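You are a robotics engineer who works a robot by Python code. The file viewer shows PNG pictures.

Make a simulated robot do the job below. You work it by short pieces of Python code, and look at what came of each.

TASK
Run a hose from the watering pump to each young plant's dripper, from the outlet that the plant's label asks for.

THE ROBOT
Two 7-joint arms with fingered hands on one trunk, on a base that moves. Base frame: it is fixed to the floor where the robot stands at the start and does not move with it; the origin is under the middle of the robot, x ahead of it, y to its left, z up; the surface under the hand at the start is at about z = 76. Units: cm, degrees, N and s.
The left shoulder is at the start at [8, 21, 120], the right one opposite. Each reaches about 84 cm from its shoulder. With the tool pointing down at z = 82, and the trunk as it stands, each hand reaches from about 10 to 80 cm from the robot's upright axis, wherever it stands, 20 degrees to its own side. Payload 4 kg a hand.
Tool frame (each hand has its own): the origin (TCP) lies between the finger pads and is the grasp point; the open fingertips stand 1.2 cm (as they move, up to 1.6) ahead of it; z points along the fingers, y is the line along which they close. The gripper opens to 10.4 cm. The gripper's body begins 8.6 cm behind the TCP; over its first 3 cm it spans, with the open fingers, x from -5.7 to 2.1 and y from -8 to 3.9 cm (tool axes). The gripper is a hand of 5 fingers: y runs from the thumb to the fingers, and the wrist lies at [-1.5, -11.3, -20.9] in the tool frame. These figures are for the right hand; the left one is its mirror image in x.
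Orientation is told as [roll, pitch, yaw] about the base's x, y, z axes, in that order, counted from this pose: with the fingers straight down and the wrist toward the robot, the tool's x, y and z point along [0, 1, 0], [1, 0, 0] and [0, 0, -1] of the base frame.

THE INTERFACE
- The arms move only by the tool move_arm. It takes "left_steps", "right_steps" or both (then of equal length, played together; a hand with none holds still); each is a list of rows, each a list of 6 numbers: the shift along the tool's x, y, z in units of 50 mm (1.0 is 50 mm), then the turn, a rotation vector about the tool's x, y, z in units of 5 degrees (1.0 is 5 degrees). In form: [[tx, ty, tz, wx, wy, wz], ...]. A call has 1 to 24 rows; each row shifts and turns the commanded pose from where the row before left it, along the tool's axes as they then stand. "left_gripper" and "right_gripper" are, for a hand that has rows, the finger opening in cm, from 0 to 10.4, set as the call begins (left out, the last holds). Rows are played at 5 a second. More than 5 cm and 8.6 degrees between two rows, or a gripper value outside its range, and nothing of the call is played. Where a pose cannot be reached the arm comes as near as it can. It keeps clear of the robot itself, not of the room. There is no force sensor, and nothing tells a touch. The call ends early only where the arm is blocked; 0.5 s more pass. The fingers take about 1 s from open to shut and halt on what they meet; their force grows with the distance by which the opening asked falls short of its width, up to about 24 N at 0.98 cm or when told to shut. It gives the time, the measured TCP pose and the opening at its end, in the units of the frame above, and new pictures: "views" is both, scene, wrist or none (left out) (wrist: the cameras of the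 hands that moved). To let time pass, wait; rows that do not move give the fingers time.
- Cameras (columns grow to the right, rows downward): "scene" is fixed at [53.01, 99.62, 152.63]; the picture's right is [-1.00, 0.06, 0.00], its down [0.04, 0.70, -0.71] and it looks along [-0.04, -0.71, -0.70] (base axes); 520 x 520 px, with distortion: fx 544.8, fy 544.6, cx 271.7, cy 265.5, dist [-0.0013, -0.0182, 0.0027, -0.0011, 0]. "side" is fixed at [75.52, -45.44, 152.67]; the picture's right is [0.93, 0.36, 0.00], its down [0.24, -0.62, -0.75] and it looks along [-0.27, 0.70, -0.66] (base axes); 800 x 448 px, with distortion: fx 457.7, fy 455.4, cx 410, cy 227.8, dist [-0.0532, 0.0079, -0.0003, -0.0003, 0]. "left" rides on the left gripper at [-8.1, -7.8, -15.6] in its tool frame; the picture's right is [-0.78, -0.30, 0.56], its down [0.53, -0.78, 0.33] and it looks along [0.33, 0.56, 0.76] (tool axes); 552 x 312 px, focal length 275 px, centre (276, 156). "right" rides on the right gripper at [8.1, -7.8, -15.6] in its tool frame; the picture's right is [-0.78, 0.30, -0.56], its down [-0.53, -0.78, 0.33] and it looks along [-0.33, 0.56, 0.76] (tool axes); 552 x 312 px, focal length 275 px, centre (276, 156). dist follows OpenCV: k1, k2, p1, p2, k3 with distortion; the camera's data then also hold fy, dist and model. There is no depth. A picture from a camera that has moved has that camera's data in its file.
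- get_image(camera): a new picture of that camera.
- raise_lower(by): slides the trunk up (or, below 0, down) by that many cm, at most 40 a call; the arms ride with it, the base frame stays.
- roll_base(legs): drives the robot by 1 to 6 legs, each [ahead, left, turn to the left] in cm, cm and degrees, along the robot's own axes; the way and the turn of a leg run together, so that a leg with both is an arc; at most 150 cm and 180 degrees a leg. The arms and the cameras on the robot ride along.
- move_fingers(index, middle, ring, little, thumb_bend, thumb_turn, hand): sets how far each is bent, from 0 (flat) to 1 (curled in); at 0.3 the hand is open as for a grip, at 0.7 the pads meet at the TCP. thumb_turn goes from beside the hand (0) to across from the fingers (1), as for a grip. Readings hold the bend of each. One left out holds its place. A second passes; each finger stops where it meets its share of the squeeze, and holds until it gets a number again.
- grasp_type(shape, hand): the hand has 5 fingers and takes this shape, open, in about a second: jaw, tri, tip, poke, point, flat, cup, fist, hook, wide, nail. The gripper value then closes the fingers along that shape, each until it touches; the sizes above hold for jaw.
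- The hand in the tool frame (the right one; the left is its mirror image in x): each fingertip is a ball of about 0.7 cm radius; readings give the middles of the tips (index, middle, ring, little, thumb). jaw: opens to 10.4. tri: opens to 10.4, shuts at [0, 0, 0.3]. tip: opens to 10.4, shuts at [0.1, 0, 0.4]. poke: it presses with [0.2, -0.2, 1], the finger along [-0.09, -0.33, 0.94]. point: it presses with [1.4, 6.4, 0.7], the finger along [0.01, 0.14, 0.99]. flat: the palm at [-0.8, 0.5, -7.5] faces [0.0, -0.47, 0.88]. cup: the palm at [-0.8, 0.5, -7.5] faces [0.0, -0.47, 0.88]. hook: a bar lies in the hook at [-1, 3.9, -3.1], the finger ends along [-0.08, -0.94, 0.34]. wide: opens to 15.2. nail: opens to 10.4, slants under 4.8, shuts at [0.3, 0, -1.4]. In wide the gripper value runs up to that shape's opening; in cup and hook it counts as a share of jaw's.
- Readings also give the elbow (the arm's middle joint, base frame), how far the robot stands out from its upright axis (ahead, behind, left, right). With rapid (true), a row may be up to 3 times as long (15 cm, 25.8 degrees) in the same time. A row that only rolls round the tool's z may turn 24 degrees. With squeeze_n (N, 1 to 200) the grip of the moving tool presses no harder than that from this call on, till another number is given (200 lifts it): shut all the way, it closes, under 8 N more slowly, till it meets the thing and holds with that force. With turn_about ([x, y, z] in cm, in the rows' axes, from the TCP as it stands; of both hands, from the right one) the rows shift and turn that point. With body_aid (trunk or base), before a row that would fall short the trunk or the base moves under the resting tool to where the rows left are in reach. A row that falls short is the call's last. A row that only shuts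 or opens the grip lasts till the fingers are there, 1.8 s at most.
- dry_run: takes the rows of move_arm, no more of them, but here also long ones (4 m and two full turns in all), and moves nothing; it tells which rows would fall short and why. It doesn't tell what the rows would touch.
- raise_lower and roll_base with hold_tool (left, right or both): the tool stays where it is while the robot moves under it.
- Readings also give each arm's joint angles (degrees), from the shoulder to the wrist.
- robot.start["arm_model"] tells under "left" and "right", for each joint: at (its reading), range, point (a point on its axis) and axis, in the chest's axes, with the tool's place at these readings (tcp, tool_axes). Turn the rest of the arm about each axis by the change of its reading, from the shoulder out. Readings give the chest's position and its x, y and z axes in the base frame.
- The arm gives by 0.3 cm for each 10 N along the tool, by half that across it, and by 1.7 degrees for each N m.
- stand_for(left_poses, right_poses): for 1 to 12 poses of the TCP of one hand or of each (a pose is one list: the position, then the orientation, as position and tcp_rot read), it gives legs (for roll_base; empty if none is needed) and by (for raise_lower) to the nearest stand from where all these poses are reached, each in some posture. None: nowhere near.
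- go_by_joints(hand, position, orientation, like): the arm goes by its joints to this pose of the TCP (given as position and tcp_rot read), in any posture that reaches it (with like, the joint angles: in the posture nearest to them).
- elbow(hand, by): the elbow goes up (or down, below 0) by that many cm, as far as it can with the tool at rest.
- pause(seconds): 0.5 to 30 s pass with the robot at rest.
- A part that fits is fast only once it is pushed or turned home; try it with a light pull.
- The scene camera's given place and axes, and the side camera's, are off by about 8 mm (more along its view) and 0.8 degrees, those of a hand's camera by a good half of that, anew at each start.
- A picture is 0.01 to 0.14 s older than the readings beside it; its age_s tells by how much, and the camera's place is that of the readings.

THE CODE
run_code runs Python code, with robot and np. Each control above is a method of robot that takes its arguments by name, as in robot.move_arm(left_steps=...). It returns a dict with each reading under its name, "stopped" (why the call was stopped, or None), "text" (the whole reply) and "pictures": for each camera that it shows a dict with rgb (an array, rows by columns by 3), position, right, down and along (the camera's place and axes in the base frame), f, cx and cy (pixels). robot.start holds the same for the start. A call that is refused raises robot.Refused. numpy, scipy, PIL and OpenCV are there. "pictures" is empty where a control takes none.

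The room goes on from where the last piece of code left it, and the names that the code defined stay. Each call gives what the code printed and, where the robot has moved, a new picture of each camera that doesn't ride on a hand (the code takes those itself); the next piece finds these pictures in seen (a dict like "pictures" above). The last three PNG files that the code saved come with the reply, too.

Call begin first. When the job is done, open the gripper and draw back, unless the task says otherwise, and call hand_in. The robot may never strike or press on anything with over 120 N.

Request:
begin()

```text
The code runs in /workdir/runs/start0.
t: 0.0
left_position: [37.12, 47.51, 110.61]
left_tcp_rot: [-0.1, 0.2, 0.0]
left_finger_gap: 10.36
left_shape: jaw
left_bend: [0.3, 0.3, 0.3, 0.3, 0.3, 0.97]
left_fingertips: [[-0.56, 5.77, 0.29], [1.11, 5.91, 0.39], [2.71, 6.01, -0.03], [4.38, 5.69, -1.92], [-0.01, -5.93, 0.26]]
left_joint angles: [78.2, 63.0, -25.2, 101.3, 64.1, -115.3, -8.7]
left_elbow: [12.63, 46.32, 104.15]
right_position: [49.3, 2.47, 104.17]
right_tcp_rot: [-0.1, 0.1, 0.0]
right_finger_gap: 10.36
right_shape: jaw
right_bend: [0.3, 0.3, 0.3, 0.3, 0.3, 0.97]
right_fingertips: [[0.58, 5.82, 0.23], [-1.06, 5.9, 0.34], [-2.81, 5.87, 0.08], [-4.22, 5.66, -2.01], [0.0, -5.95, 0.18]]
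right_joint angles: [-6.3, 59.7, -41.8, 95.9, 13.4, -115.2, 49.8]
right_elbow: [32.96, -19.92, 103.44]
trunk travel left (down, up): [-57.5, 26.5]
robot x, y, heading: [0.48, 0.13, -0.0]
stands out: [56.9, 27.0, 53.8, 27.9]
chest position: [0.19, 0.1, 119.97]
chest axes: [[1.0, 0.0, -0.0023], [0.0, 1.0, -0.0015], [0.0023, 0.0015, 1.0]]
at 0 s; pictures: scene, side
```

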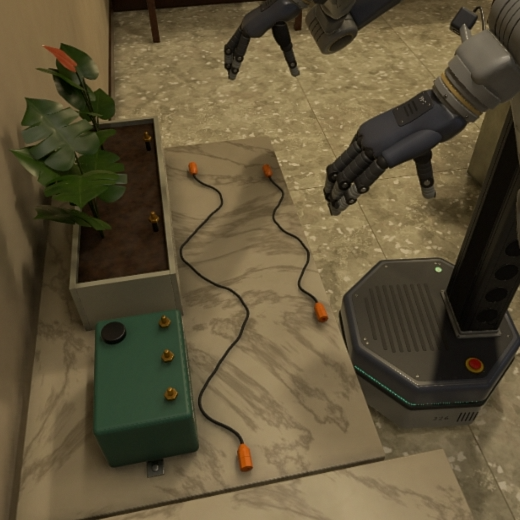

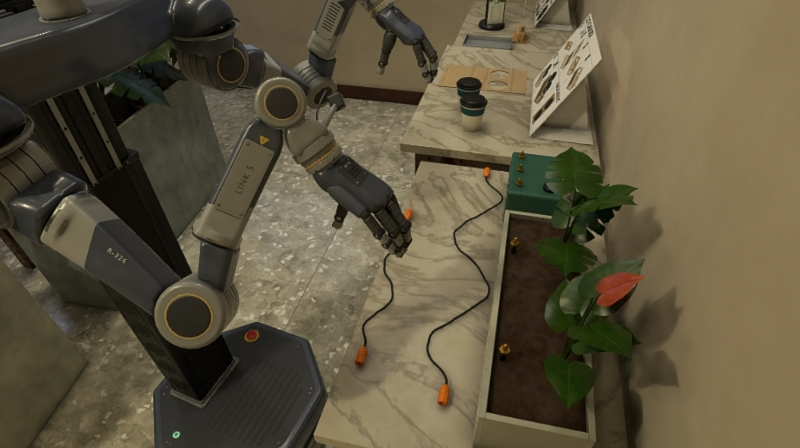

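```python
import numpy as np, cv2
from PIL import Image
print(robot.start.keys())
print(robot.start['arm_model'])
def save(p,name,scale=1,crop=None):
    im=p['rgb'] if isinstance(p,dict) else p
    if crop: im=im[crop[1]:crop[3],crop[0]:crop[2]]
    im=cv2.resize(im,None,fx=scale,fy=scale,interpolation=cv2.INTER_CUBIC)
    Image.fromarray(im).save(name)
P={}
for c in ['left','right','scene','side']:
    r=robot.get_image(camera=c)
    P[c]=r['pictures'][c]
    print(c,{k:v for k,v in P[c].items() if k!='rgb'})
save(P['left'],'l.png',2);save(P['right'],'r.png',2);save(P['scene'],'s.png',3,(0,90,360,500))
```

```text
dict_keys(['stopped', 'text', 't', 'left_position', 'left_tcp_rot', 'left_finger_gap', 'left_shape', 'left_bend', 'left_fingertips', 'left_joint angles', 'left_elbow', 'right_position', 'right_tcp_rot', 'right_finger_gap', 'right_shape', 'right_bend', 'right_fingertips', 'right_joint angles', 'right_elbow', 'trunk travel left (down, up)', 'robot x, y, heading', 'stands out', 'chest position', 'chest axes', 'pictures', 'arm_model'])
{'left': {'at': [78.23, 63.01, -25.2, 101.35, 64.06, -115.35, -8.73], 'range': [[-107.0, 107.0], [-66.0, 124.0], [-147.0, 147.0], [2.0, 147.0], [-164.0, 164.0], [-115.0, 115.0], [-172.0, 172.0]], 'point': [[7.71, 20.81, 7.06], [7.73, 20.82, 0.06], [9.37, 28.67, -4.01], [12.21, 46.38, -15.12], [16.01, 45.85, -6.09], [25.25, 48.62, 11.88], [29.48, 48.63, 6.3]], 'axis': [[-0.0023, -0.0015, 1.0], [0.979, -0.2041, 0.0019], [-0.1829, -0.873, 0.4522], [0.8472, -0.3732, -0.378], [-0.453, -0.136, -0.881], [0.1211, -0.9885, 0.0904], [-0.6042, -0.0011, 0.7968]], 'slides': [False, False, False, False, False, False, False], 'tcp': [36.66, 47.15, -9.01], 'tool_axes': [[-0.0001, 1.0, 0.0014], [1.0, 0.0001, 0.003], [0.003, 0.0014, -1.0]]}, 'right':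 {'at': [-6.33, 59.73, -41.85, 95.9, 13.36, -115.15, 49.78], 'range': [[-107.0, 107.0], [-66.0, 124.0], [-147.0, 147.0], [2.0, 147.0], [-164.0, 164.0], [-115.0, 115.0], [-172.0, 172.0]], 'point': [[7.71, -21.19, 7.0], [7.73, -21.18, 0.0], [15.46, -20.32, -4.52], [32.92, -19.71, -16.36], [33.14, -13.43, -8.83], [37.39, 0.65, 5.31], [41.62, 0.66, -0.27]], 'axis': [[0.0023, 0.0015, -1.0], [0.1102, -0.9939, -0.0013], [0.8595, 0.0959, -0.502], [0.415, -0.7042, 0.576], [0.2083, 0.6899, 0.6933], [0.6085, -0.6464, 0.4604], [0.6046, 0.0018, -0.7965]], 'slides': [False, False, False, False, False, False, False], 'tcp': [48.81, 2.19, -15.57], 'tool_axes': [[-0.0004, 1.0, 0.002], [1.0, 0.0004, 0.0035], [0.0035, 0.002, -1.0]]}}
left {'position': array([ 29.45,  39.48, 126.08]), 'right': array([-0.298 , -0.7765, -0.5552]), 'down': array([-0.777 ,  0.5352, -0.3314]), 'along': array([ 0.5545,  0.3327, -0.7628]), 'f': 274.7, 'cx': 276.0, 'cy': 156.0, 'age_s': 0.067}
right {'position': array([ 41.48,  10.72, 119.65]), 'right': array([ 0.2974, -0.7756,  0.5567]), 'down': array([-0.7767, -0.5356, -0.3313]), 'along': array([ 0.5552, -0.3339, -0.7618]), 'f': 274.7, 'cx': 276.0, 'cy': 156.0, 'age_s': 0.083}
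scene {'position': array([ 53.01,  99.62, 152.63]), 'right': array([-0.9985,  0.0551,  0.    ]), 'down': array([ 0.0388,  0.7032, -0.7099]), 'along': array([-0.0391, -0.7088, -0.7043]), 'f': 544.8, 'cx': 271.7, 'cy': 265.5, 'fy': 544.6, 'dist': array([-0.0013, -0.0182,  0.0027, -0.0011,  0.    ]), 'model': 'radial', 'age_s': 0.086}
side {'position': array([ 75.52, -45.44, 152.67]), 'right': array([0.9344, 0.3563, 0.    ]), 'down': array([ 0.2352, -0.6168, -0.7512]), 'along': array([-0.2676,  0.7019, -0.6601]), 'f': 457.7, 'cx': 410.0, 'cy': 227.8, 'fy': 455.4, 'dist': array([-0.0532,  0.0079, -0.0003, -0.0003,  0.    ]), 'model': 'radial', 'age_s': 0.082}
at 0 s; pictures: l.png, r.png, s.png
```

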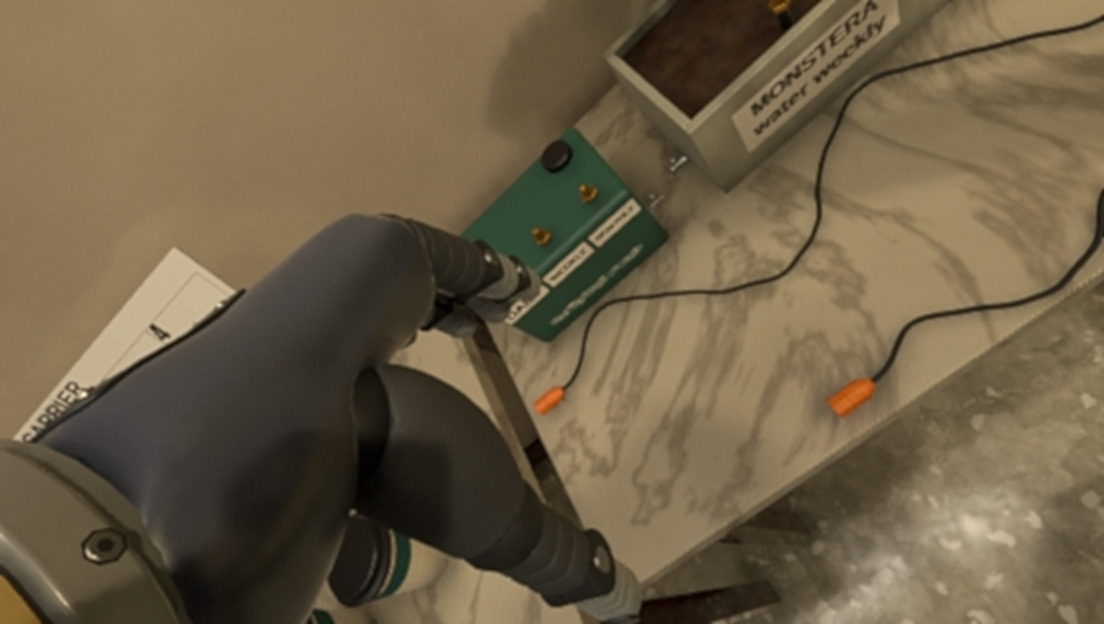

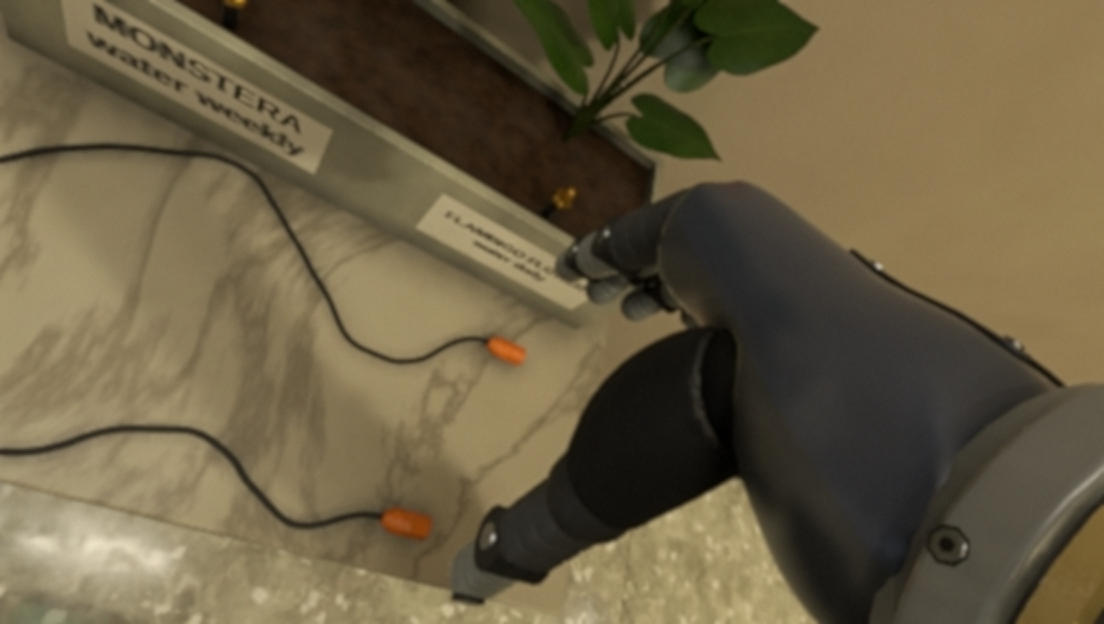

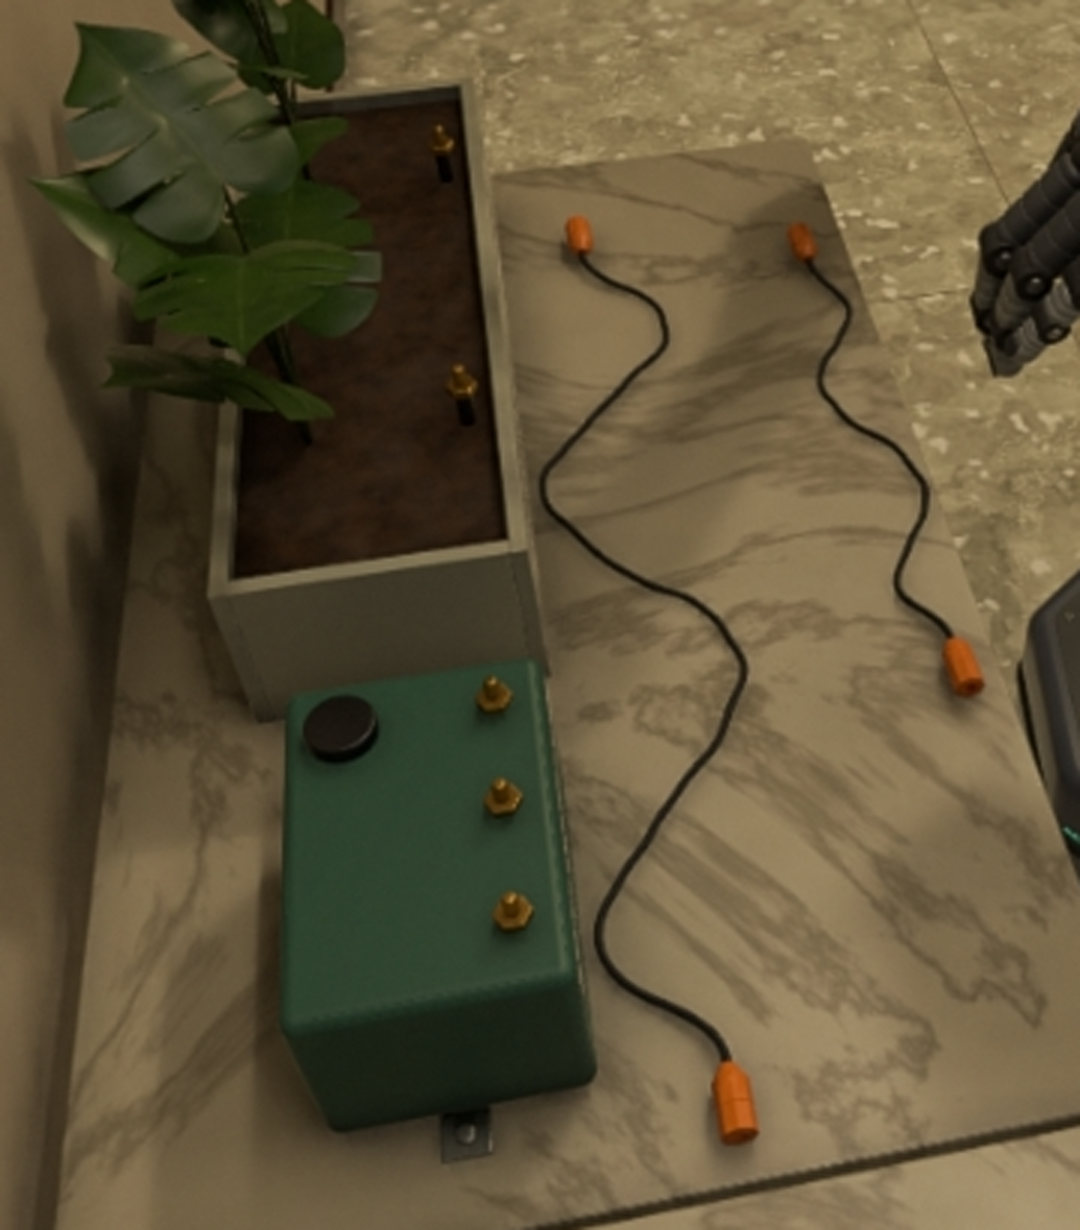

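```python
from scipy.spatial.transform import Rotation as Rot
from scipy.optimize import least_squares
np.set_printoptions(precision=2,suppress=True,linewidth=150)
def Kd(p):
    K=np.array([[p['f'],0,p['cx']],[0,p.get('fy',p['f']),p['cy']],[0,0,1.]]);return K,np.array(p.get('dist',np.zeros(5)),float)
def Rc(p):
    M=np.array([p['right'],p['down'],p['along']],float).T
    u,s,vt=np.linalg.svd(M);return u@vt
def ray(p,uv):
    K,d=Kd(p);n=cv2.undistortPoints(np.array([[uv]],float),K,d)[0,0]
    v=Rc(p)@np.array([n[0],n[1],1]);return np.array(p['position'],float),v/np.linalg.norm(v)
def proj(p,X):
    K,d=Kd(p);X=np.atleast_2d(np.array(X,float));Xc=(X-p['position'])@Rc(p)
    return cv2.projectPoints(Xc,np.zeros(3),np.zeros(3),K,d)[0][:,0].squeeze()
def onz(p,uv,z):
    o,v=ray(p,uv);return o+v*(z-o[2])/v[2]
def tri(obs):
    A=np.zeros((3,3));b=np.zeros(3)
    for p,uv in obs:
        o,v=ray(p,uv);M=np.eye(3)-np.outer(v,v);A+=M;b+=M@o
    X=np.linalg.solve(A,b);return X,[np.round(proj(p,X)-uv,1).tolist() for p,uv in obs]
S=P['scene'];D=P['side'];L=P['left'];R=P['right']
pts={'daily':[(S,(170.5,390)),(D,(522,153))],
'weekly':[(S,(167,352)),(D,(521,166)),(L,(268,116))],
'monthly':[(S,(164,318)),(D,(520,181)),(L,(292.5,94))],
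'dmon':[(S,(153,213)),(D,(515,239))],
'dfla':[(S,(147,133)),(D,(505,346)),(R,(285,96))],
'longA':[(S,(245,458)),(D,(487,173)),(L,(274.5,200))],
'longB':[(S,(193,168)),(D,(443.5,394.5)),(R,(253.5,175.5))],
'shortA':[(S,(321,312)),(D,(408,215)),(L,(426,198.5))],
'shortB':[(S,(267.5,170.5)),(D,(361,355)),(R,(203.5,262))]}
for k,o in pts.items(): print(k,*tri(o))
save(D,'d.png',3,(330,130,660,448))
save(L,'l.png',6,(220,60,360,220))
save(R,'r.png',6,(190,70,320,190))
```

```text
daily [65.4  59.07 89.61] [[-8.6, 1.0], [-4.4, -0.2]]
weekly [65.96 53.56 89.38] [[-5.4, 6.1], [-5.5, -1.0], [0.5, -5.0]]
monthly [66.92 47.31 89.21] [[-4.9, 6.5], [-5.7, -1.2], [0.7, -5.7]]
dmon [70.57 23.73 91.44] [[-4.3, 0.2], [-3.8, -0.3]]
dfla [73.86 -0.87 91.32] [[-1.6, 6.5], [-4.7, -4.1], [9.0, -0.4]]
longA [55.74 64.13 78.04] [[-6.3, 5.3], [-5.6, -1.1], [0.1, -3.9]]
longB [65.73 -5.66 79.05] [[-1.3, 5.5], [-4.7, -4.1], [7.7, -0.9]]
shortA [41.64 38.47 78.48] [[-4.0, 5.7], [-4.9, -2.7], [1.6, -5.5]]
shortB [48.86 -3.47 79.34] [[-2.5, 5.2], [-4.4, -4.9], [8.3, -0.2]]
at 0 s; pictures: d.png, l.png, r.png
```

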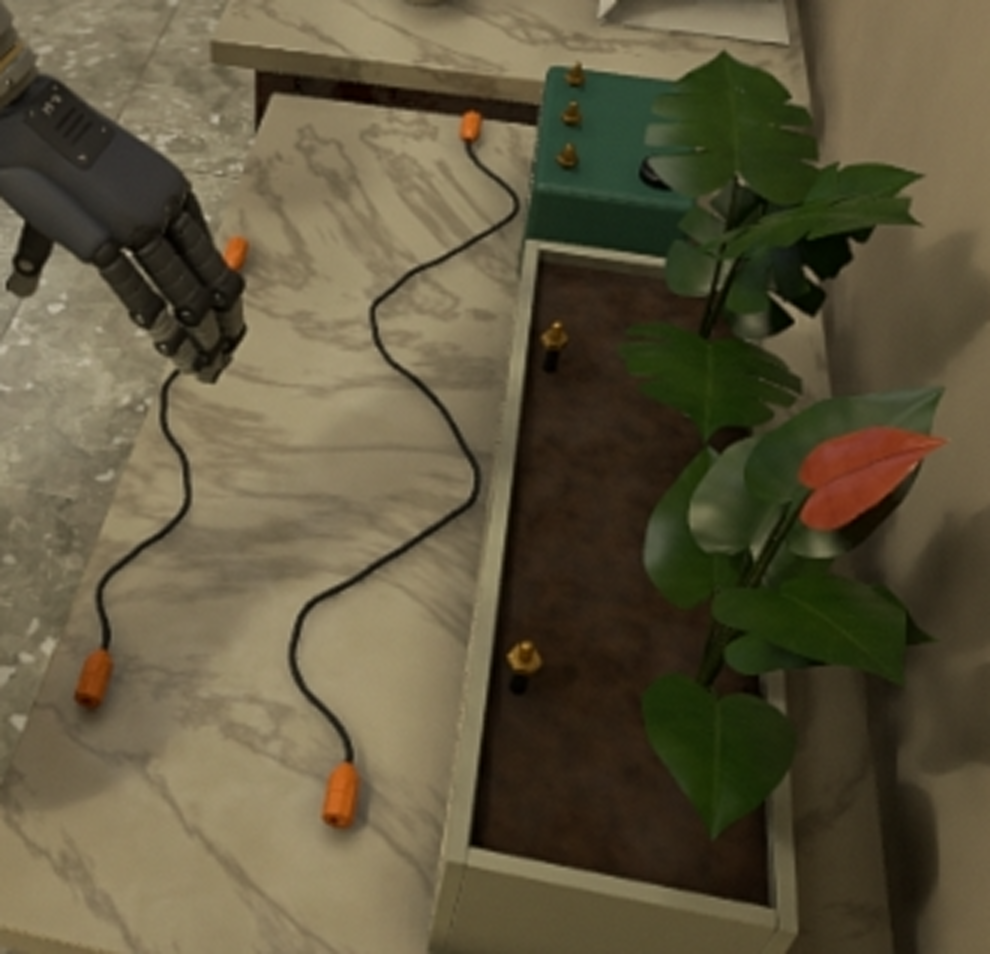

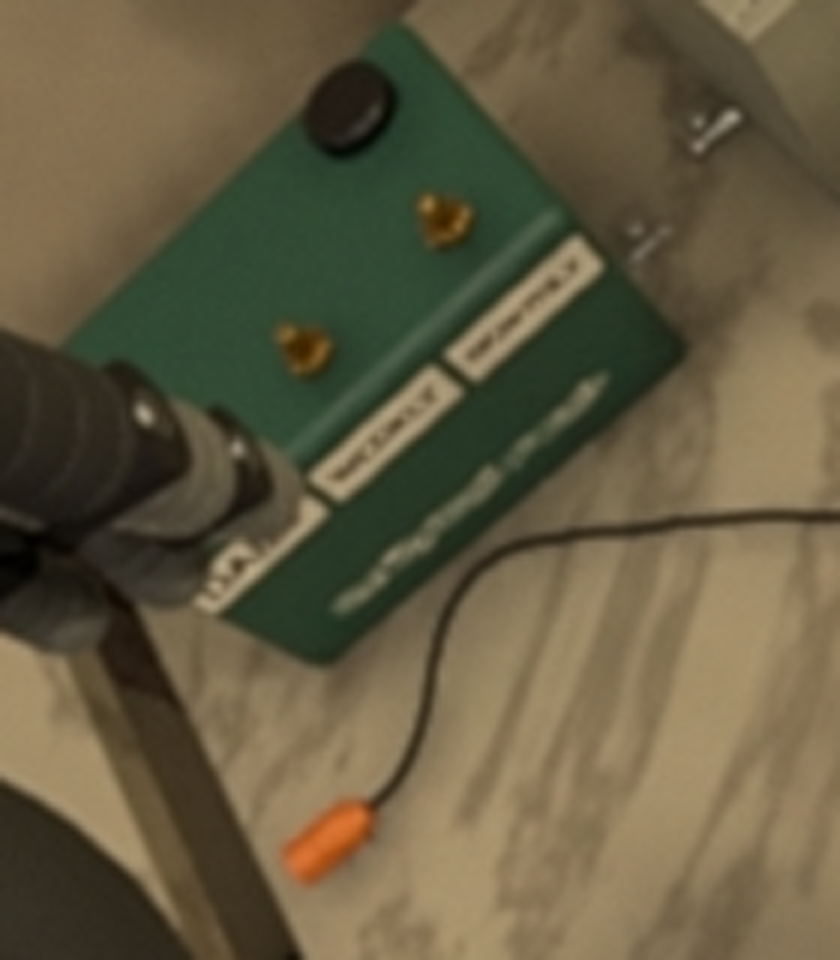

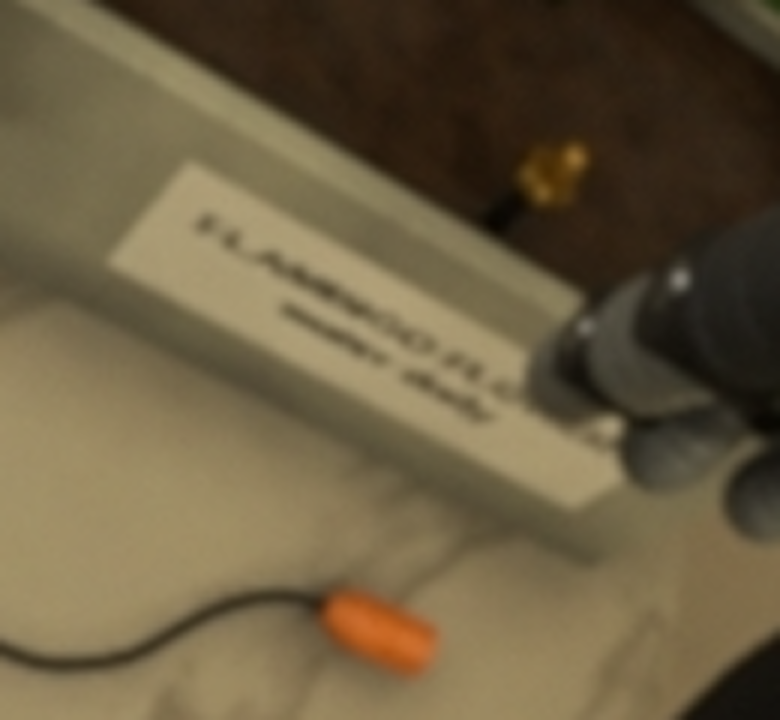

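```python
R0=np.array([[0,1,0],[1,0,0],[0,0,-1.]]).T
def rpy2R(r): return Rot.from_euler('xyz',r,degrees=True).as_matrix()@R0
def R2rpy(R): return Rot.from_matrix(R@R0.T).as_euler('xyz',degrees=True)
ST={'r':robot.get_image(camera='left')}
print(ST['r'].keys())
def upd(r):
    if 'left_position' in r: ST['r']=r
    return r
def pose(h,r=None):
    r=r or ST['r'];return np.array(r[h+'_position'],float),rpy2R(r[h+'_tcp_rot'])
for h in ['left','right']:
    p,Rr=pose(h,robot.start);print(h,(P[h]['position']-p)@Rr,(Rr.T@Rc(P[h])).T.round(4).tolist())
    print(P[h]['position'].tolist(),P[h]['right'].tolist(), robot.start[h+'_position'], robot.start[h+'_tcp_rot'])
AM=robot.start['arm_model']
def fk(h,q,full=False):
    m=AM[h];Rr=np.eye(3);t=np.zeros(3);pts=[];axs=[]
    for i in range(7):
        a=np.array(m['axis'][i]);a=a/np.linalg.norm(a);c=np.array(m['point'][i])
        pts.append(Rr@c+t);axs.append(Rr@a)
        Ri=Rot.from_rotvec(a*np.radians(q[i]-m['at'][i])).as_matrix()
        t=t+Rr@(c-Ri@c);Rr=Rr@Ri
    p=Rr@np.array(m['tcp'])+t;Ro=Rr@np.array(m['tool_axes']).T
    return (p,Ro,np.array(pts),np.array(axs)) if full else (p,Ro)
def ik(h,p,Rt,q0,chest=None,n=60):
    # chest=(pos,heading deg)
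    if chest is None:
        cp=np.array(ST['c']);Rh=ST['cR']
    else: cp=np.array(chest[0]);Rh=Rot.from_euler('z',chest[1],degrees=True).as_matrix()
    pl=Rh.T@(np.array(p)-cp);Rl=Rh.T@Rt
    rg=np.array(AM[h]['range']);q=np.array(q0,float)
    mid=rg.mean(1);hw=(rg[:,1]-rg[:,0])/2
    for it in range(n):
        pp,Ro,pts,axs=fk(h,q,True)
        e=np.r_[pl-pp,20*Rot.from_matrix(Rl@Ro.T).as_rotvec()]
        J=np.vstack([np.cross(axs,pp-pts).T,20*axs.T])
        Ji=J.T@np.linalg.inv(J@J.T+0.5*np.eye(6))
        g=-((q-mid)/hw)**7*0.3*(it<n-10)
        dq=Ji@e+(np.eye(7)-Ji@J)@g
        dq*=min(1,0.3/(np.abs(dq).max()+1e-9))
        q=np.clip(q+np.degrees(dq),rg[:,0],rg[:,1])
    pp,Ro,pts,axs=fk(h,q,True)
    err=np.linalg.norm(np.r_[pl-pp,20*Rot.from_matrix(Rl@Ro.T).as_rotvec()])
    return q,err,np.min(np.minimum(q-rg[:,0],rg[:,1]-q)),pts@Rh.T+cp
ST['c']=robot.start['chest position'];ST['cR']=np.array(robot.start['chest axes']).T
print(ik('right',[55,0,90],rpy2R([0,0,0]),AM['right']['at']))
```

```text
dict_keys(['stopped', 'text', 'taken', 'pictures'])
left [ -8.06  -7.72 -15.43] [[-0.7755, -0.2961, 0.5576], [0.5358, -0.7758, 0.3332], [0.334, 0.5571, 0.7603]]
[29.45, 39.48, 126.08] [-0.298, -0.7765, -0.5552] [37.12, 47.51, 110.61] [-0.1, 0.2, 0.0]
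right [  8.22  -7.85 -15.48] [[-0.7766, 0.2964, -0.5559], [-0.5351, -0.7762, 0.3336], [-0.3326, 0.5565, 0.7614]]
[41.48, 10.72, 119.65] [0.2974, -0.7756, 0.5567] [49.3, 2.47, 104.17] [-0.1, 0.1, 0.0]
(array([  5.39,  47.24, -54.58,  84.43,  10.32, -87.84,  49.86]), np.float64(7.789024285382396e-15), np.float64(27.160078719487828), array([[  7.92, -21.08, 126.98],
       [  7.92, -21.08, 119.98],
       [ 14.49, -21.7 , 113.87],
       [ 28.91, -24.7 ,  98.75],
       [ 32.69, -17.08, 103.63],
       [ 43.65,  -1.49, 110.92],
       [ 47.86,  -1.5 , 105.33]]))
at 0 s; pictures: none, as the robot has not moved
```

```python
from scipy.spatial.transform import Slerp
def mkrows(p0,Ra,p1,Rb,step=3.0,ang=6.0,n=None):
    rv=Rot.from_matrix(Ra.T@Rb).as_rotvec()
    if n is None: n=max(1,int(np.ceil(max(np.linalg.norm(p1-p0)/step,np.degrees(np.linalg.norm(rv))/ang))))
    rows=[];Rk=Ra.copy()
    for k in range(n):
        rows.append(np.r_[Rk.T@((p1-p0)/n)/5,np.degrees(rv/n)/5].tolist());Rk=Rk@Rot.from_rotvec(rv/n).as_matrix()
    return rows
def show(h,r=None):
    r=r or ST['r'];print(h,r[h+'_position'],r[h+'_tcp_rot'],'gap',r[h+'_finger_gap'],'q',r[h+'_joint angles'],'stop',r.get('stopped'))
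def play(h,rows,**kw):
    for i in range(0,len(rows),24):
        r=upd(robot.move_arm(**{h+'_steps':rows[i:i+24]},**kw))
        if r['stopped']: print('STOP',r['stopped']);break
    return r
def goto(h,p=None,R=None,step=3.0,ang=6.0,grip=None,quiet=False,**kw):
    p0,Ra=pose(h);p=p0 if p is None else np.array(p,float);R=Ra if R is None else (np.array(R) if np.ndim(R)==2 else rpy2R(R))
    if grip is not None: kw[h+'_gripper']=grip
    r=play(h,mkrows(p0,Ra,p,R,step,ang),**kw)
    if not quiet: show(h)
    return r
def rel(h,d,**kw):
    return goto(h,pose(h)[0]+np.array(d,float),**kw)
def dry(h,p,R):
    p0,Ra=pose(h);R=(np.array(R) if np.ndim(R)==2 else rpy2R(R))
    rows=mkrows(p0,Ra,np.array(p,float),R,4.9,8.5)
    if len(rows)>24: rows=mkrows(p0,Ra,np.array(p,float),R,n=24)
    return robot.dry_run(**{h+'_steps':rows})['text']
SH=[]
def shot(c):
    p=robot.get_image(camera=c)['pictures'][c];p['cam']=c
    if c in('left','right'): p['tcp']=pose(c)
    p['id']=len(SH);SH.append(p);return p
upd(robot.start)
for c in ['scene','side','left','right']: shot(c)
print(dry('left',[48,50,98],[0,0,0]))
print(dry('right',[55,0,95],[0,0,0]))
goto('left',[48,50,98],[0,0,0]);a=shot('left')
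goto('right',[55,-5,95],[0,0,0]);b=shot('right')
print(ST['r']['text'])
save(a,'l.png',2);save(b,'r.png',2)
```

```text
every row is in reach
left fingertips at the last pose, as now bent (base frame): [[53.8, 49.3, 97.9], [53.9, 51.0, 97.8], [54.0, 52.7, 98.2], [53.7, 54.2, 100.1], [42.1, 49.9, 98.0]]
every row is in reach
right fingertips at the last pose, as now bent (base frame): [[60.7, 0.6, 94.8], [60.8, -1.1, 94.7], [60.8, -2.8, 95.1], [60.6, -4.4, 97.0], [49.0, -0.1, 94.9]]
left [48.1, 49.93, 98.21] [0.1, -0.2, 0.0] gap 10.36 q [75.8, 55.9, -45.4, 85.3, 55.3, -86.5, -15.9] stop None
right [54.87, -4.89, 95.11] [-0.1, 0.1, 0.0] gap 10.37 q [8.4, 46.1, -44.3, 93.0, 10.2, -96.1, 38.8] stop None
t: 4.3
left_position: [48.11, 49.92, 98.21]
left_tcp_rot: [0.1, -0.2, -0.1]
left_finger_gap: 10.36
left_shape: jaw
left_bend: [0.3, 0.3, 0.3, 0.3, 0.3, 0.97]
left_fingertips: [[-0.56, 5.77, 0.29], [1.11, 5.91, 0.39], [2.71, 6.01, -0.03], [4.38, 5.69, -1.92], [-0.01, -5.93, 0.26]]
left_joint angles: [75.8, 55.9, -45.4, 85.2, 55.3, -86.5, -16.0]
left_elbow: [12.56, 44.59, 102.03]
right_position: [54.87, -4.89, 95.11]
right_tcp_rot: [-0.1, 0.1, 0.0]
right_finger_gap: 10.37
right_shape: jaw
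right_bend: [0.3, 0.3, 0.3, 0.3, 0.3, 0.97]
right_fingertips: [[0.58, 5.82, 0.23], [-1.06, 5.9, 0.34], [-2.81, 5.87, 0.08], [-4.22, 5.66, -2.01], [0.0, -5.95, 0.18]]
right_joint angles: [8.4, 46.1, -44.3, 93.0, 10.2, -96.1, 38.8]
right_elbow: [28.33, -25.39, 98.24]
right joints allow a turn about the tool's z of: [40.0, -150.0]
trunk travel left (down, up): [-57.5, 26.5]
robot x, y, heading: [0.48, 0.13, -0.0]
stands out: [62.5, 27.0, 56.2, 31.9]
chest position: [0.24, 0.13, 120.04]
chest axes: [[1.0, 0.0, -0.0025], [0.0, 1.0, -0.0012], [0.0025, 0.0012, 1.0]]
at 4 s; pictures: scene, side, l.png, r.png
```

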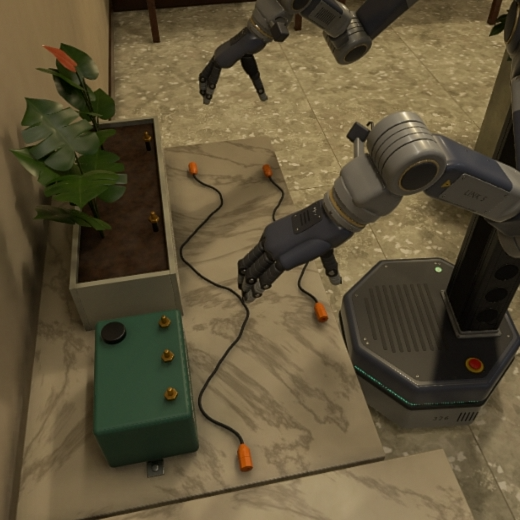

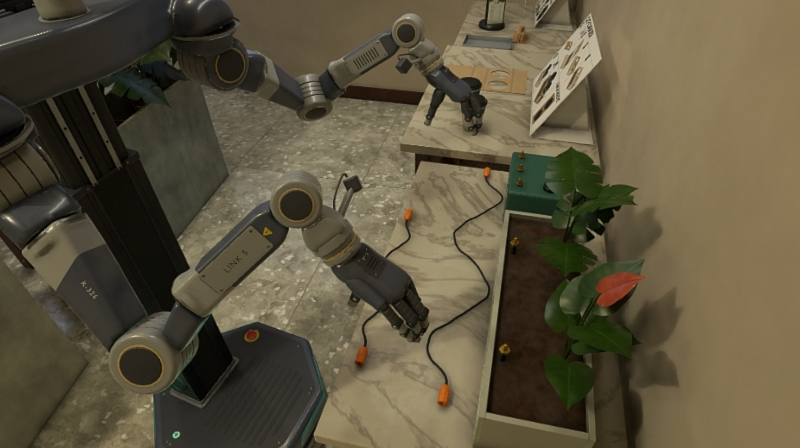

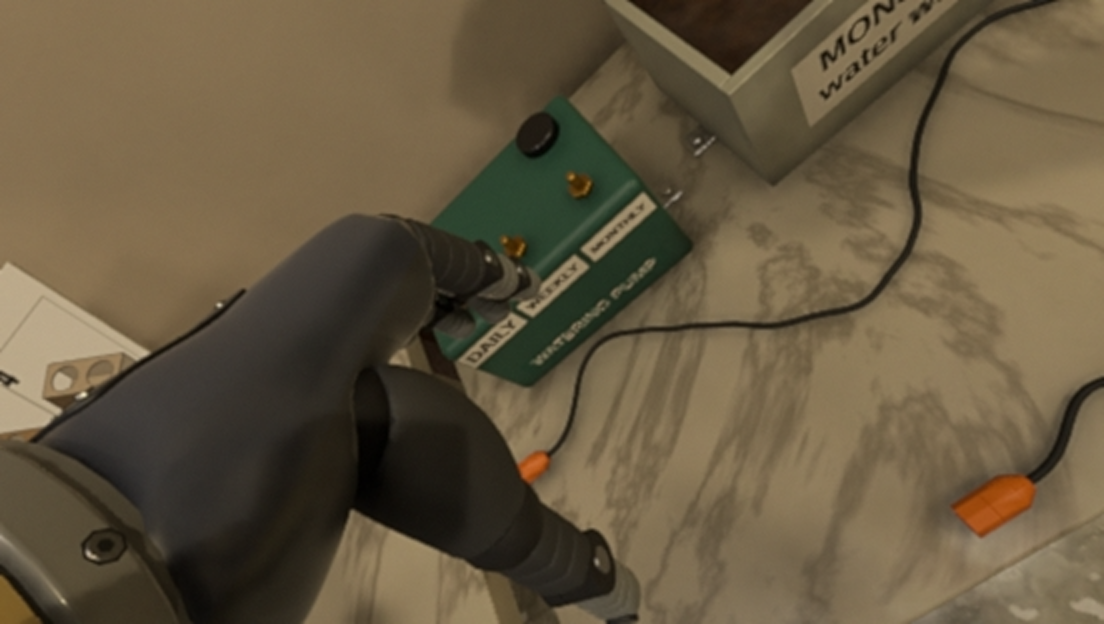

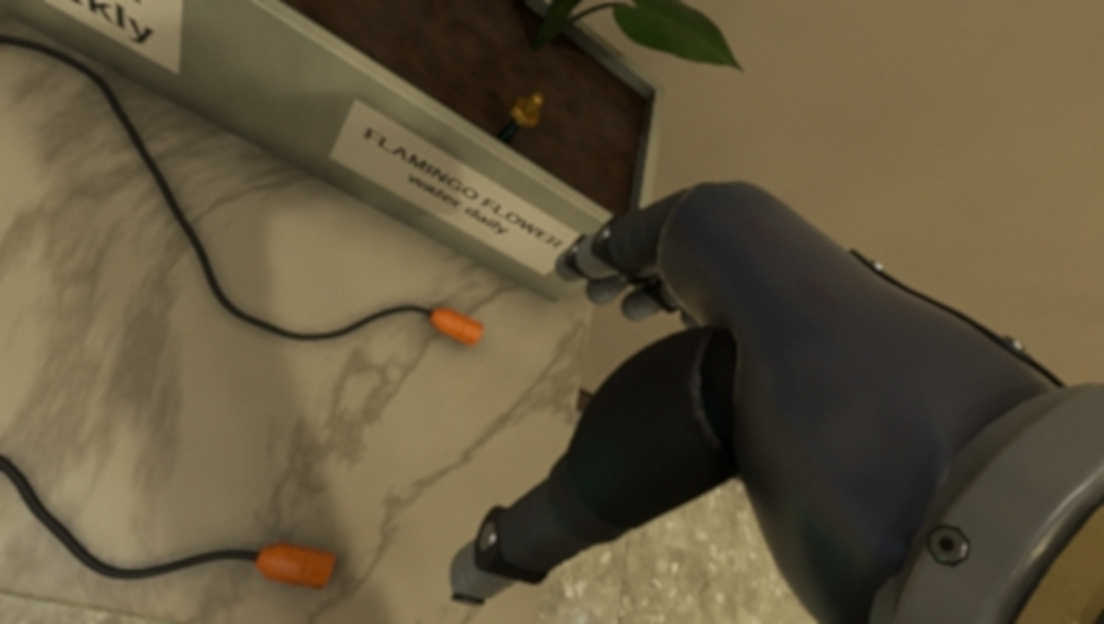

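```python
for (p,r) in [([54,56,98],[0,0,25]),([52,60,97],[-25,0,25]),([50,48,92],[0,-20,15]),([50,38,92],[0,0,-20]),([48,45,88],[15,0,0]),([52,40,100],[0,-20,10]),([50,52,100],[-30,-10,0])]:
    t=dry('left',p,r)
    if not t.startswith('every'): print(p,r,t);continue
    goto('left',p,r);shot('left')
goto('left',[45,55,100],[0,0,0]);shot('left')
def sheet(ids,name,cols=2,scale=1):
    ims=[]
    for i in ids:
        im=cv2.resize(SH[i]['rgb'],None,fx=scale,fy=scale,interpolation=cv2.INTER_CUBIC).copy();cv2.putText(im,str(i),(5,20),0,0.7,(255,255,0),2);ims.append(im)
    while len(ims)%cols: ims.append(ims[0]*0)
    Image.fromarray(np.vstack([np.hstack(ims[i:i+cols]) for i in range(0,len(ims),cols)])).save(name)
sheet(range(6,len(SH)),'a.png')
for p in SH:
    if 'tcp' in p: print(p['id'],(p['position']-p['tcp'][0])@p['tcp'][1], np.degrees(Rot.from_matrix(p['tcp'][1].T@Rc(p)).as_rotvec()))
```

```text
left [53.86, 55.92, 98.05] [0.2, 0.2, 25.1] gap 10.36 q [65.7, 62.1, -44.4, 70.1, 39.5, -79.0, 5.6] stop None
left [52.0, 60.08, 96.95] [-25.4, -0.2, 24.7] gap 10.36 q [68.9, 62.5, -30.4, 50.8, 60.7, -77.5, -9.9] stop None
left [50.02, 47.95, 91.82] [0.5, -20.0, 15.5] gap 10.36 q [79.8, 27.0, -46.2, 99.1, 32.1, -60.7, -11.8] stop None
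left [49.9, 37.98, 92.05] [0.0, -0.1, -20.6] gap 10.36 q [69.5, 45.4, -51.1, 91.0, 55.6, -83.9, -25.6] stop None
left [48.14, 45.06, 87.94] [14.8, 0.0, 0.1] gap 10.36 q [76.5, 35.0, -57.0, 97.5, 26.3, -75.4, -15.7] stop None
left [52.17, 40.04, 100.21] [0.1, -19.8, 10.3] gap 10.36 q [70.1, 36.8, -46.4, 109.2, 30.6, -73.9, 3.8] stop None
left [49.83, 52.08, 99.88] [-30.4, -10.1, -0.3] gap 10.36 q [71.2, 59.8, -30.4, 56.0, 79.9, -89.3, -27.8] stop None
left [45.04, 54.97, 100.21] [0.2, 0.1, 0.3] gap 10.36 q [79.5, 60.2, -42.0, 79.7, 59.8, -89.3, -22.8] stop None
2 [ -8.06  -7.72 -15.43] [ -38.65  -38.59 -143.54]
3 [  8.22  -7.85 -15.48] [-38.5   38.57 143.61]
4 [ -8.02  -7.97 -15.53] [ -38.55  -38.27 -143.62]
5 [  8.2   -7.74 -15.53] [-38.48  38.53 143.55]
6 [ -7.95  -7.74 -15.48] [ -38.4   -38.47 -143.65]
7 [ -7.93  -7.67 -15.57] [ -38.6   -38.42 -143.63]
8 [ -8.03  -7.78 -15.68] [ -38.41  -38.39 -143.46]
9 [ -7.98  -7.75 -15.51] [ -38.7   -38.57 -143.56]
10 [ -8.06  -7.73 -15.42] [ -38.64  -38.42 -143.58]
11 [ -7.96  -7.96 -15.29] [ -38.69  -38.58 -143.55]
12 [ -8.07  -7.76 -15.57] [ -38.45  -38.3  -143.71]
13 [ -8.02  -7.78 -15.37] [ -38.58  -38.35 -143.64]
at 17 s; pictures: scene, side, a.png
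```

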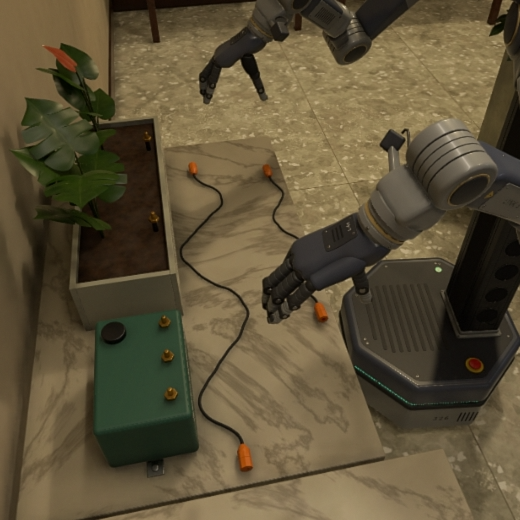

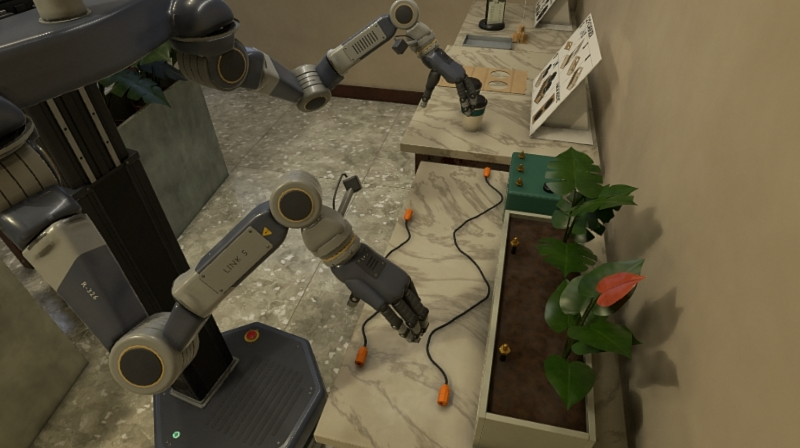

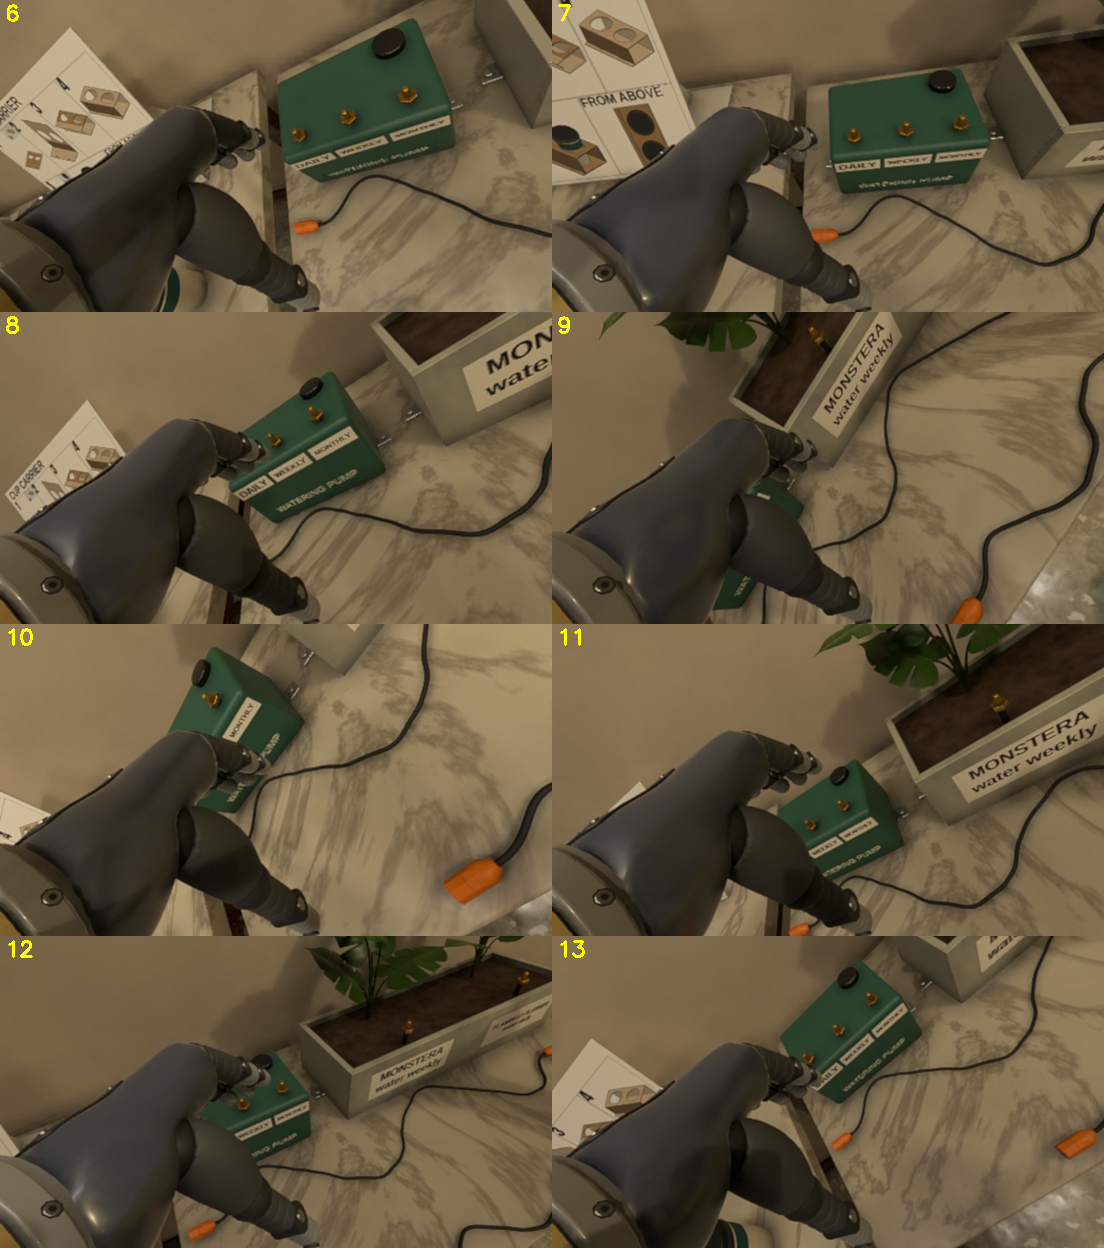

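```python
n0=len(SH)
for (p,r) in [([56,-6,98],[0,0,-25]),([55,-6,98],[25,0,-25]),([54,4,92],[0,-20,-15]),([52,10,92],[0,0,20]),([52,0,88],[-15,0,0]),([54,16,100],[0,-20,-10]),([55,18,97],[25,-10,-10]),([54,0,100],[30,-10,0])]:
    t=dry('right',p,r)
    if not t.startswith('every'): print(p,r,t);continue
    goto('right',p,r);shot('right')
goto('right',[48,-8,98],[0,0,0]);shot('right')
sheet(range(n0,len(SH)),'a.png')
```

```text
right [56.22, -5.97, 97.9] [0.4, 0.0, -24.9] gap 10.37 q [0.8, 53.3, -41.4, 86.2, 1.5, -109.1, 59.2] stop None
right [54.94, -6.14, 98.03] [24.7, -0.1, -24.9] gap 10.37 q [9.5, 37.2, -35.4, 103.9, 4.3, -93.8, 63.1] stop None
right [53.96, 3.91, 92.21] [-0.1, -20.2, -15.2] gap 10.37 q [-9.6, 41.8, -54.7, 85.2, -22.1, -95.1, 71.0] stop None
right [52.06, 10.17, 91.89] [0.2, 0.0, 20.2] gap 10.37 q [-7.6, 49.1, -48.0, 81.6, 14.7, -84.4, 37.0] stop None
right [51.94, -0.09, 87.95] [-15.2, 0.0, 0.1] gap 10.37 q [-3.1, 44.2, -54.8, 83.2, -2.7, -98.3, 47.3] stop None
right [54.19, 16.22, 100.09] [0.3, -19.7, -10.3] gap 10.37 q [-28.3, 62.5, -51.4, 66.9, -10.6, -98.6, 73.1] stop None
right [54.83, 17.78, 97.05] [25.0, -10.3, -9.9] gap 10.37 q [-19.0, 50.0, -44.2, 78.2, -4.3, -78.3, 78.9] stop None
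right [54.05, -0.02, 100.12] [30.0, -10.0, 0.1] gap 10.37 q [15.1, 35.3, -39.8, 105.2, 21.0, -75.5, 44.5] stop None
right [47.74, -7.95, 97.86] [-0.3, -0.2, -0.2] gap 10.37 q [16.2, 43.3, -49.1, 111.5, 12.2, -108.5, 40.9] stop None
at 32 s; pictures: scene, side, a.png
```

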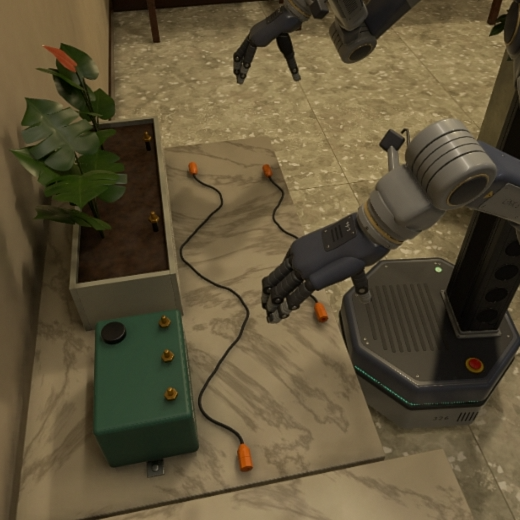

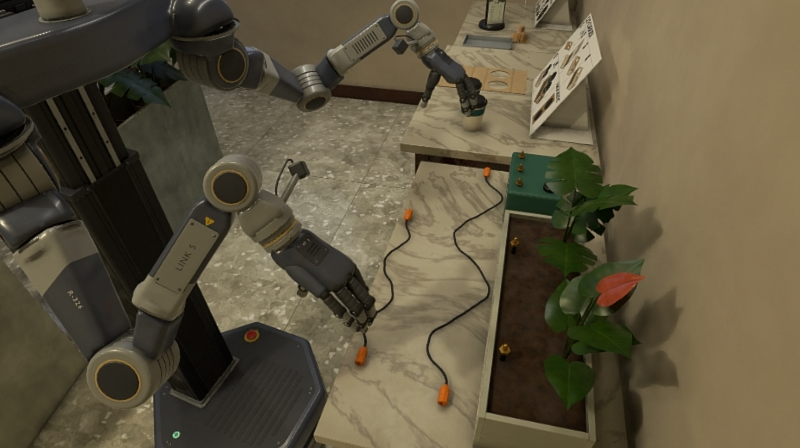

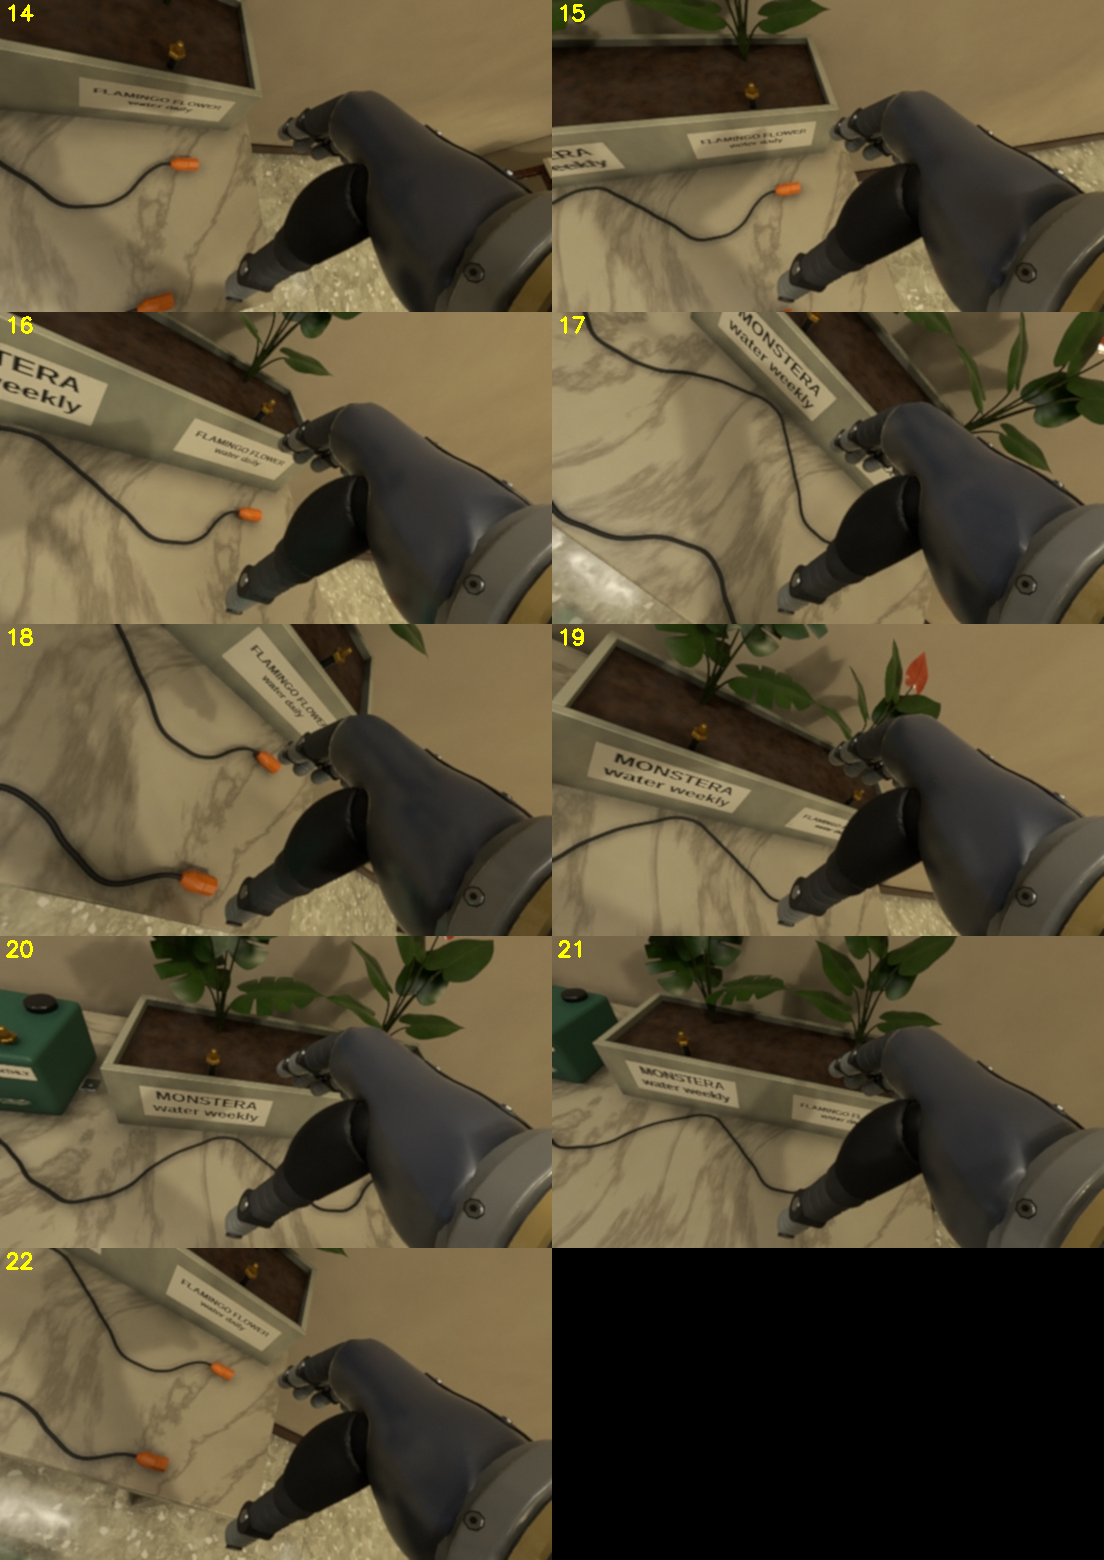

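```python
import time
t0=time.time()
polyL=np.array([[0,215],[120,140],[165,103],[205,103],[272,130],[272,160],[235,175],[290,255],[325,280],[325,312],[0,312]])
polyR=np.array([[552,190],[430,120],[385,86],[340,86],[275,120],[275,150],[320,170],[280,205],[265,240],[222,270],[222,312],[552,312]])
def mask(p):
    m=np.full(p['rgb'].shape[:2],255,np.uint8)
    if p['cam']=='left': cv2.fillPoly(m,[polyL],0)
    if p['cam']=='right': cv2.fillPoly(m,[polyR],0)
    return cv2.erode(m,np.ones((5,5),np.uint8))
sift=cv2.SIFT_create(contrastThreshold=0.012)
F=[]
for p in SH:
    g=cv2.cvtColor(p['rgb'],cv2.COLOR_RGB2GRAY)
    k,d=sift.detectAndCompute(g,mask(p))
    d=np.sqrt(d/d.sum(1,keepdims=True))
    F.append((np.array([x.pt for x in k])-0.25,d))
print([len(f[0]) for f in F])
def rays(p,uv):
    K,d=Kd(p);n=cv2.undistortPoints(np.array(uv,float).reshape(-1,1,2),K,d)[:,0]
    v=np.c_[n,np.ones(len(n))];return v/np.linalg.norm(v,axis=1,keepdims=True)
M=[]
bf=cv2.BFMatcher()
for i in range(len(SH)):
    for j in range(i):
        m=bf.knnMatch(F[i][1],F[j][1],k=2)
        m=[(a.queryIdx,a.trainIdx) for a,b in m if a.distance<0.75*b.distance]
        if not m: continue
        m=np.array(m)
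        va=rays(SH[i],F[i][0][m[:,0]]);vb=rays(SH[j],F[j][0][m[:,1]])
        a=va@Rc(SH[i]).T;b=vb@Rc(SH[j]).T;t=SH[j]['position']-SH[i]['position']
        ab=(a*b).sum(1);s=((a@t)-ab*(b@t))/(1-ab**2+1e-9);u=(ab*(a@t)-(b@t))/(1-ab**2+1e-9)
        Xa=SH[i]['position']+a*s[:,None];Xb=SH[j]['position']+b*u[:,None]
        ok=(s>8)&(u>8)&(np.linalg.norm(Xa-Xb,axis=1)<0.025*np.maximum(s,u))&(Xa[:,2]>70)&(Xa[:,0]>35)&(Xa[:,0]<100)
        for q in np.where(ok)[0]: M.append((i,j,m[q,0],m[q,1]))
M=np.array(M);print(len(M),time.time()-t0)
C=np.zeros((len(SH),)*2,int)
for i,j,_,_ in M: C[i,j]+=1;C[j,i]+=1
print(C.sum(1))
```

```text
[3114, 2845, 1072, 737, 832, 425, 857, 802, 707, 843, 663, 723, 797, 954, 399, 408, 408, 742, 484, 548, 622, 551, 680]
9188 10.862726926803589
[ 675  211 1202  629 1678  542  748  979 1161 1208 1023 1340 1153 1642  301  430  514  570  286  595  569  455  465]
at 32 s; pictures: none, as the robot has not moved
```

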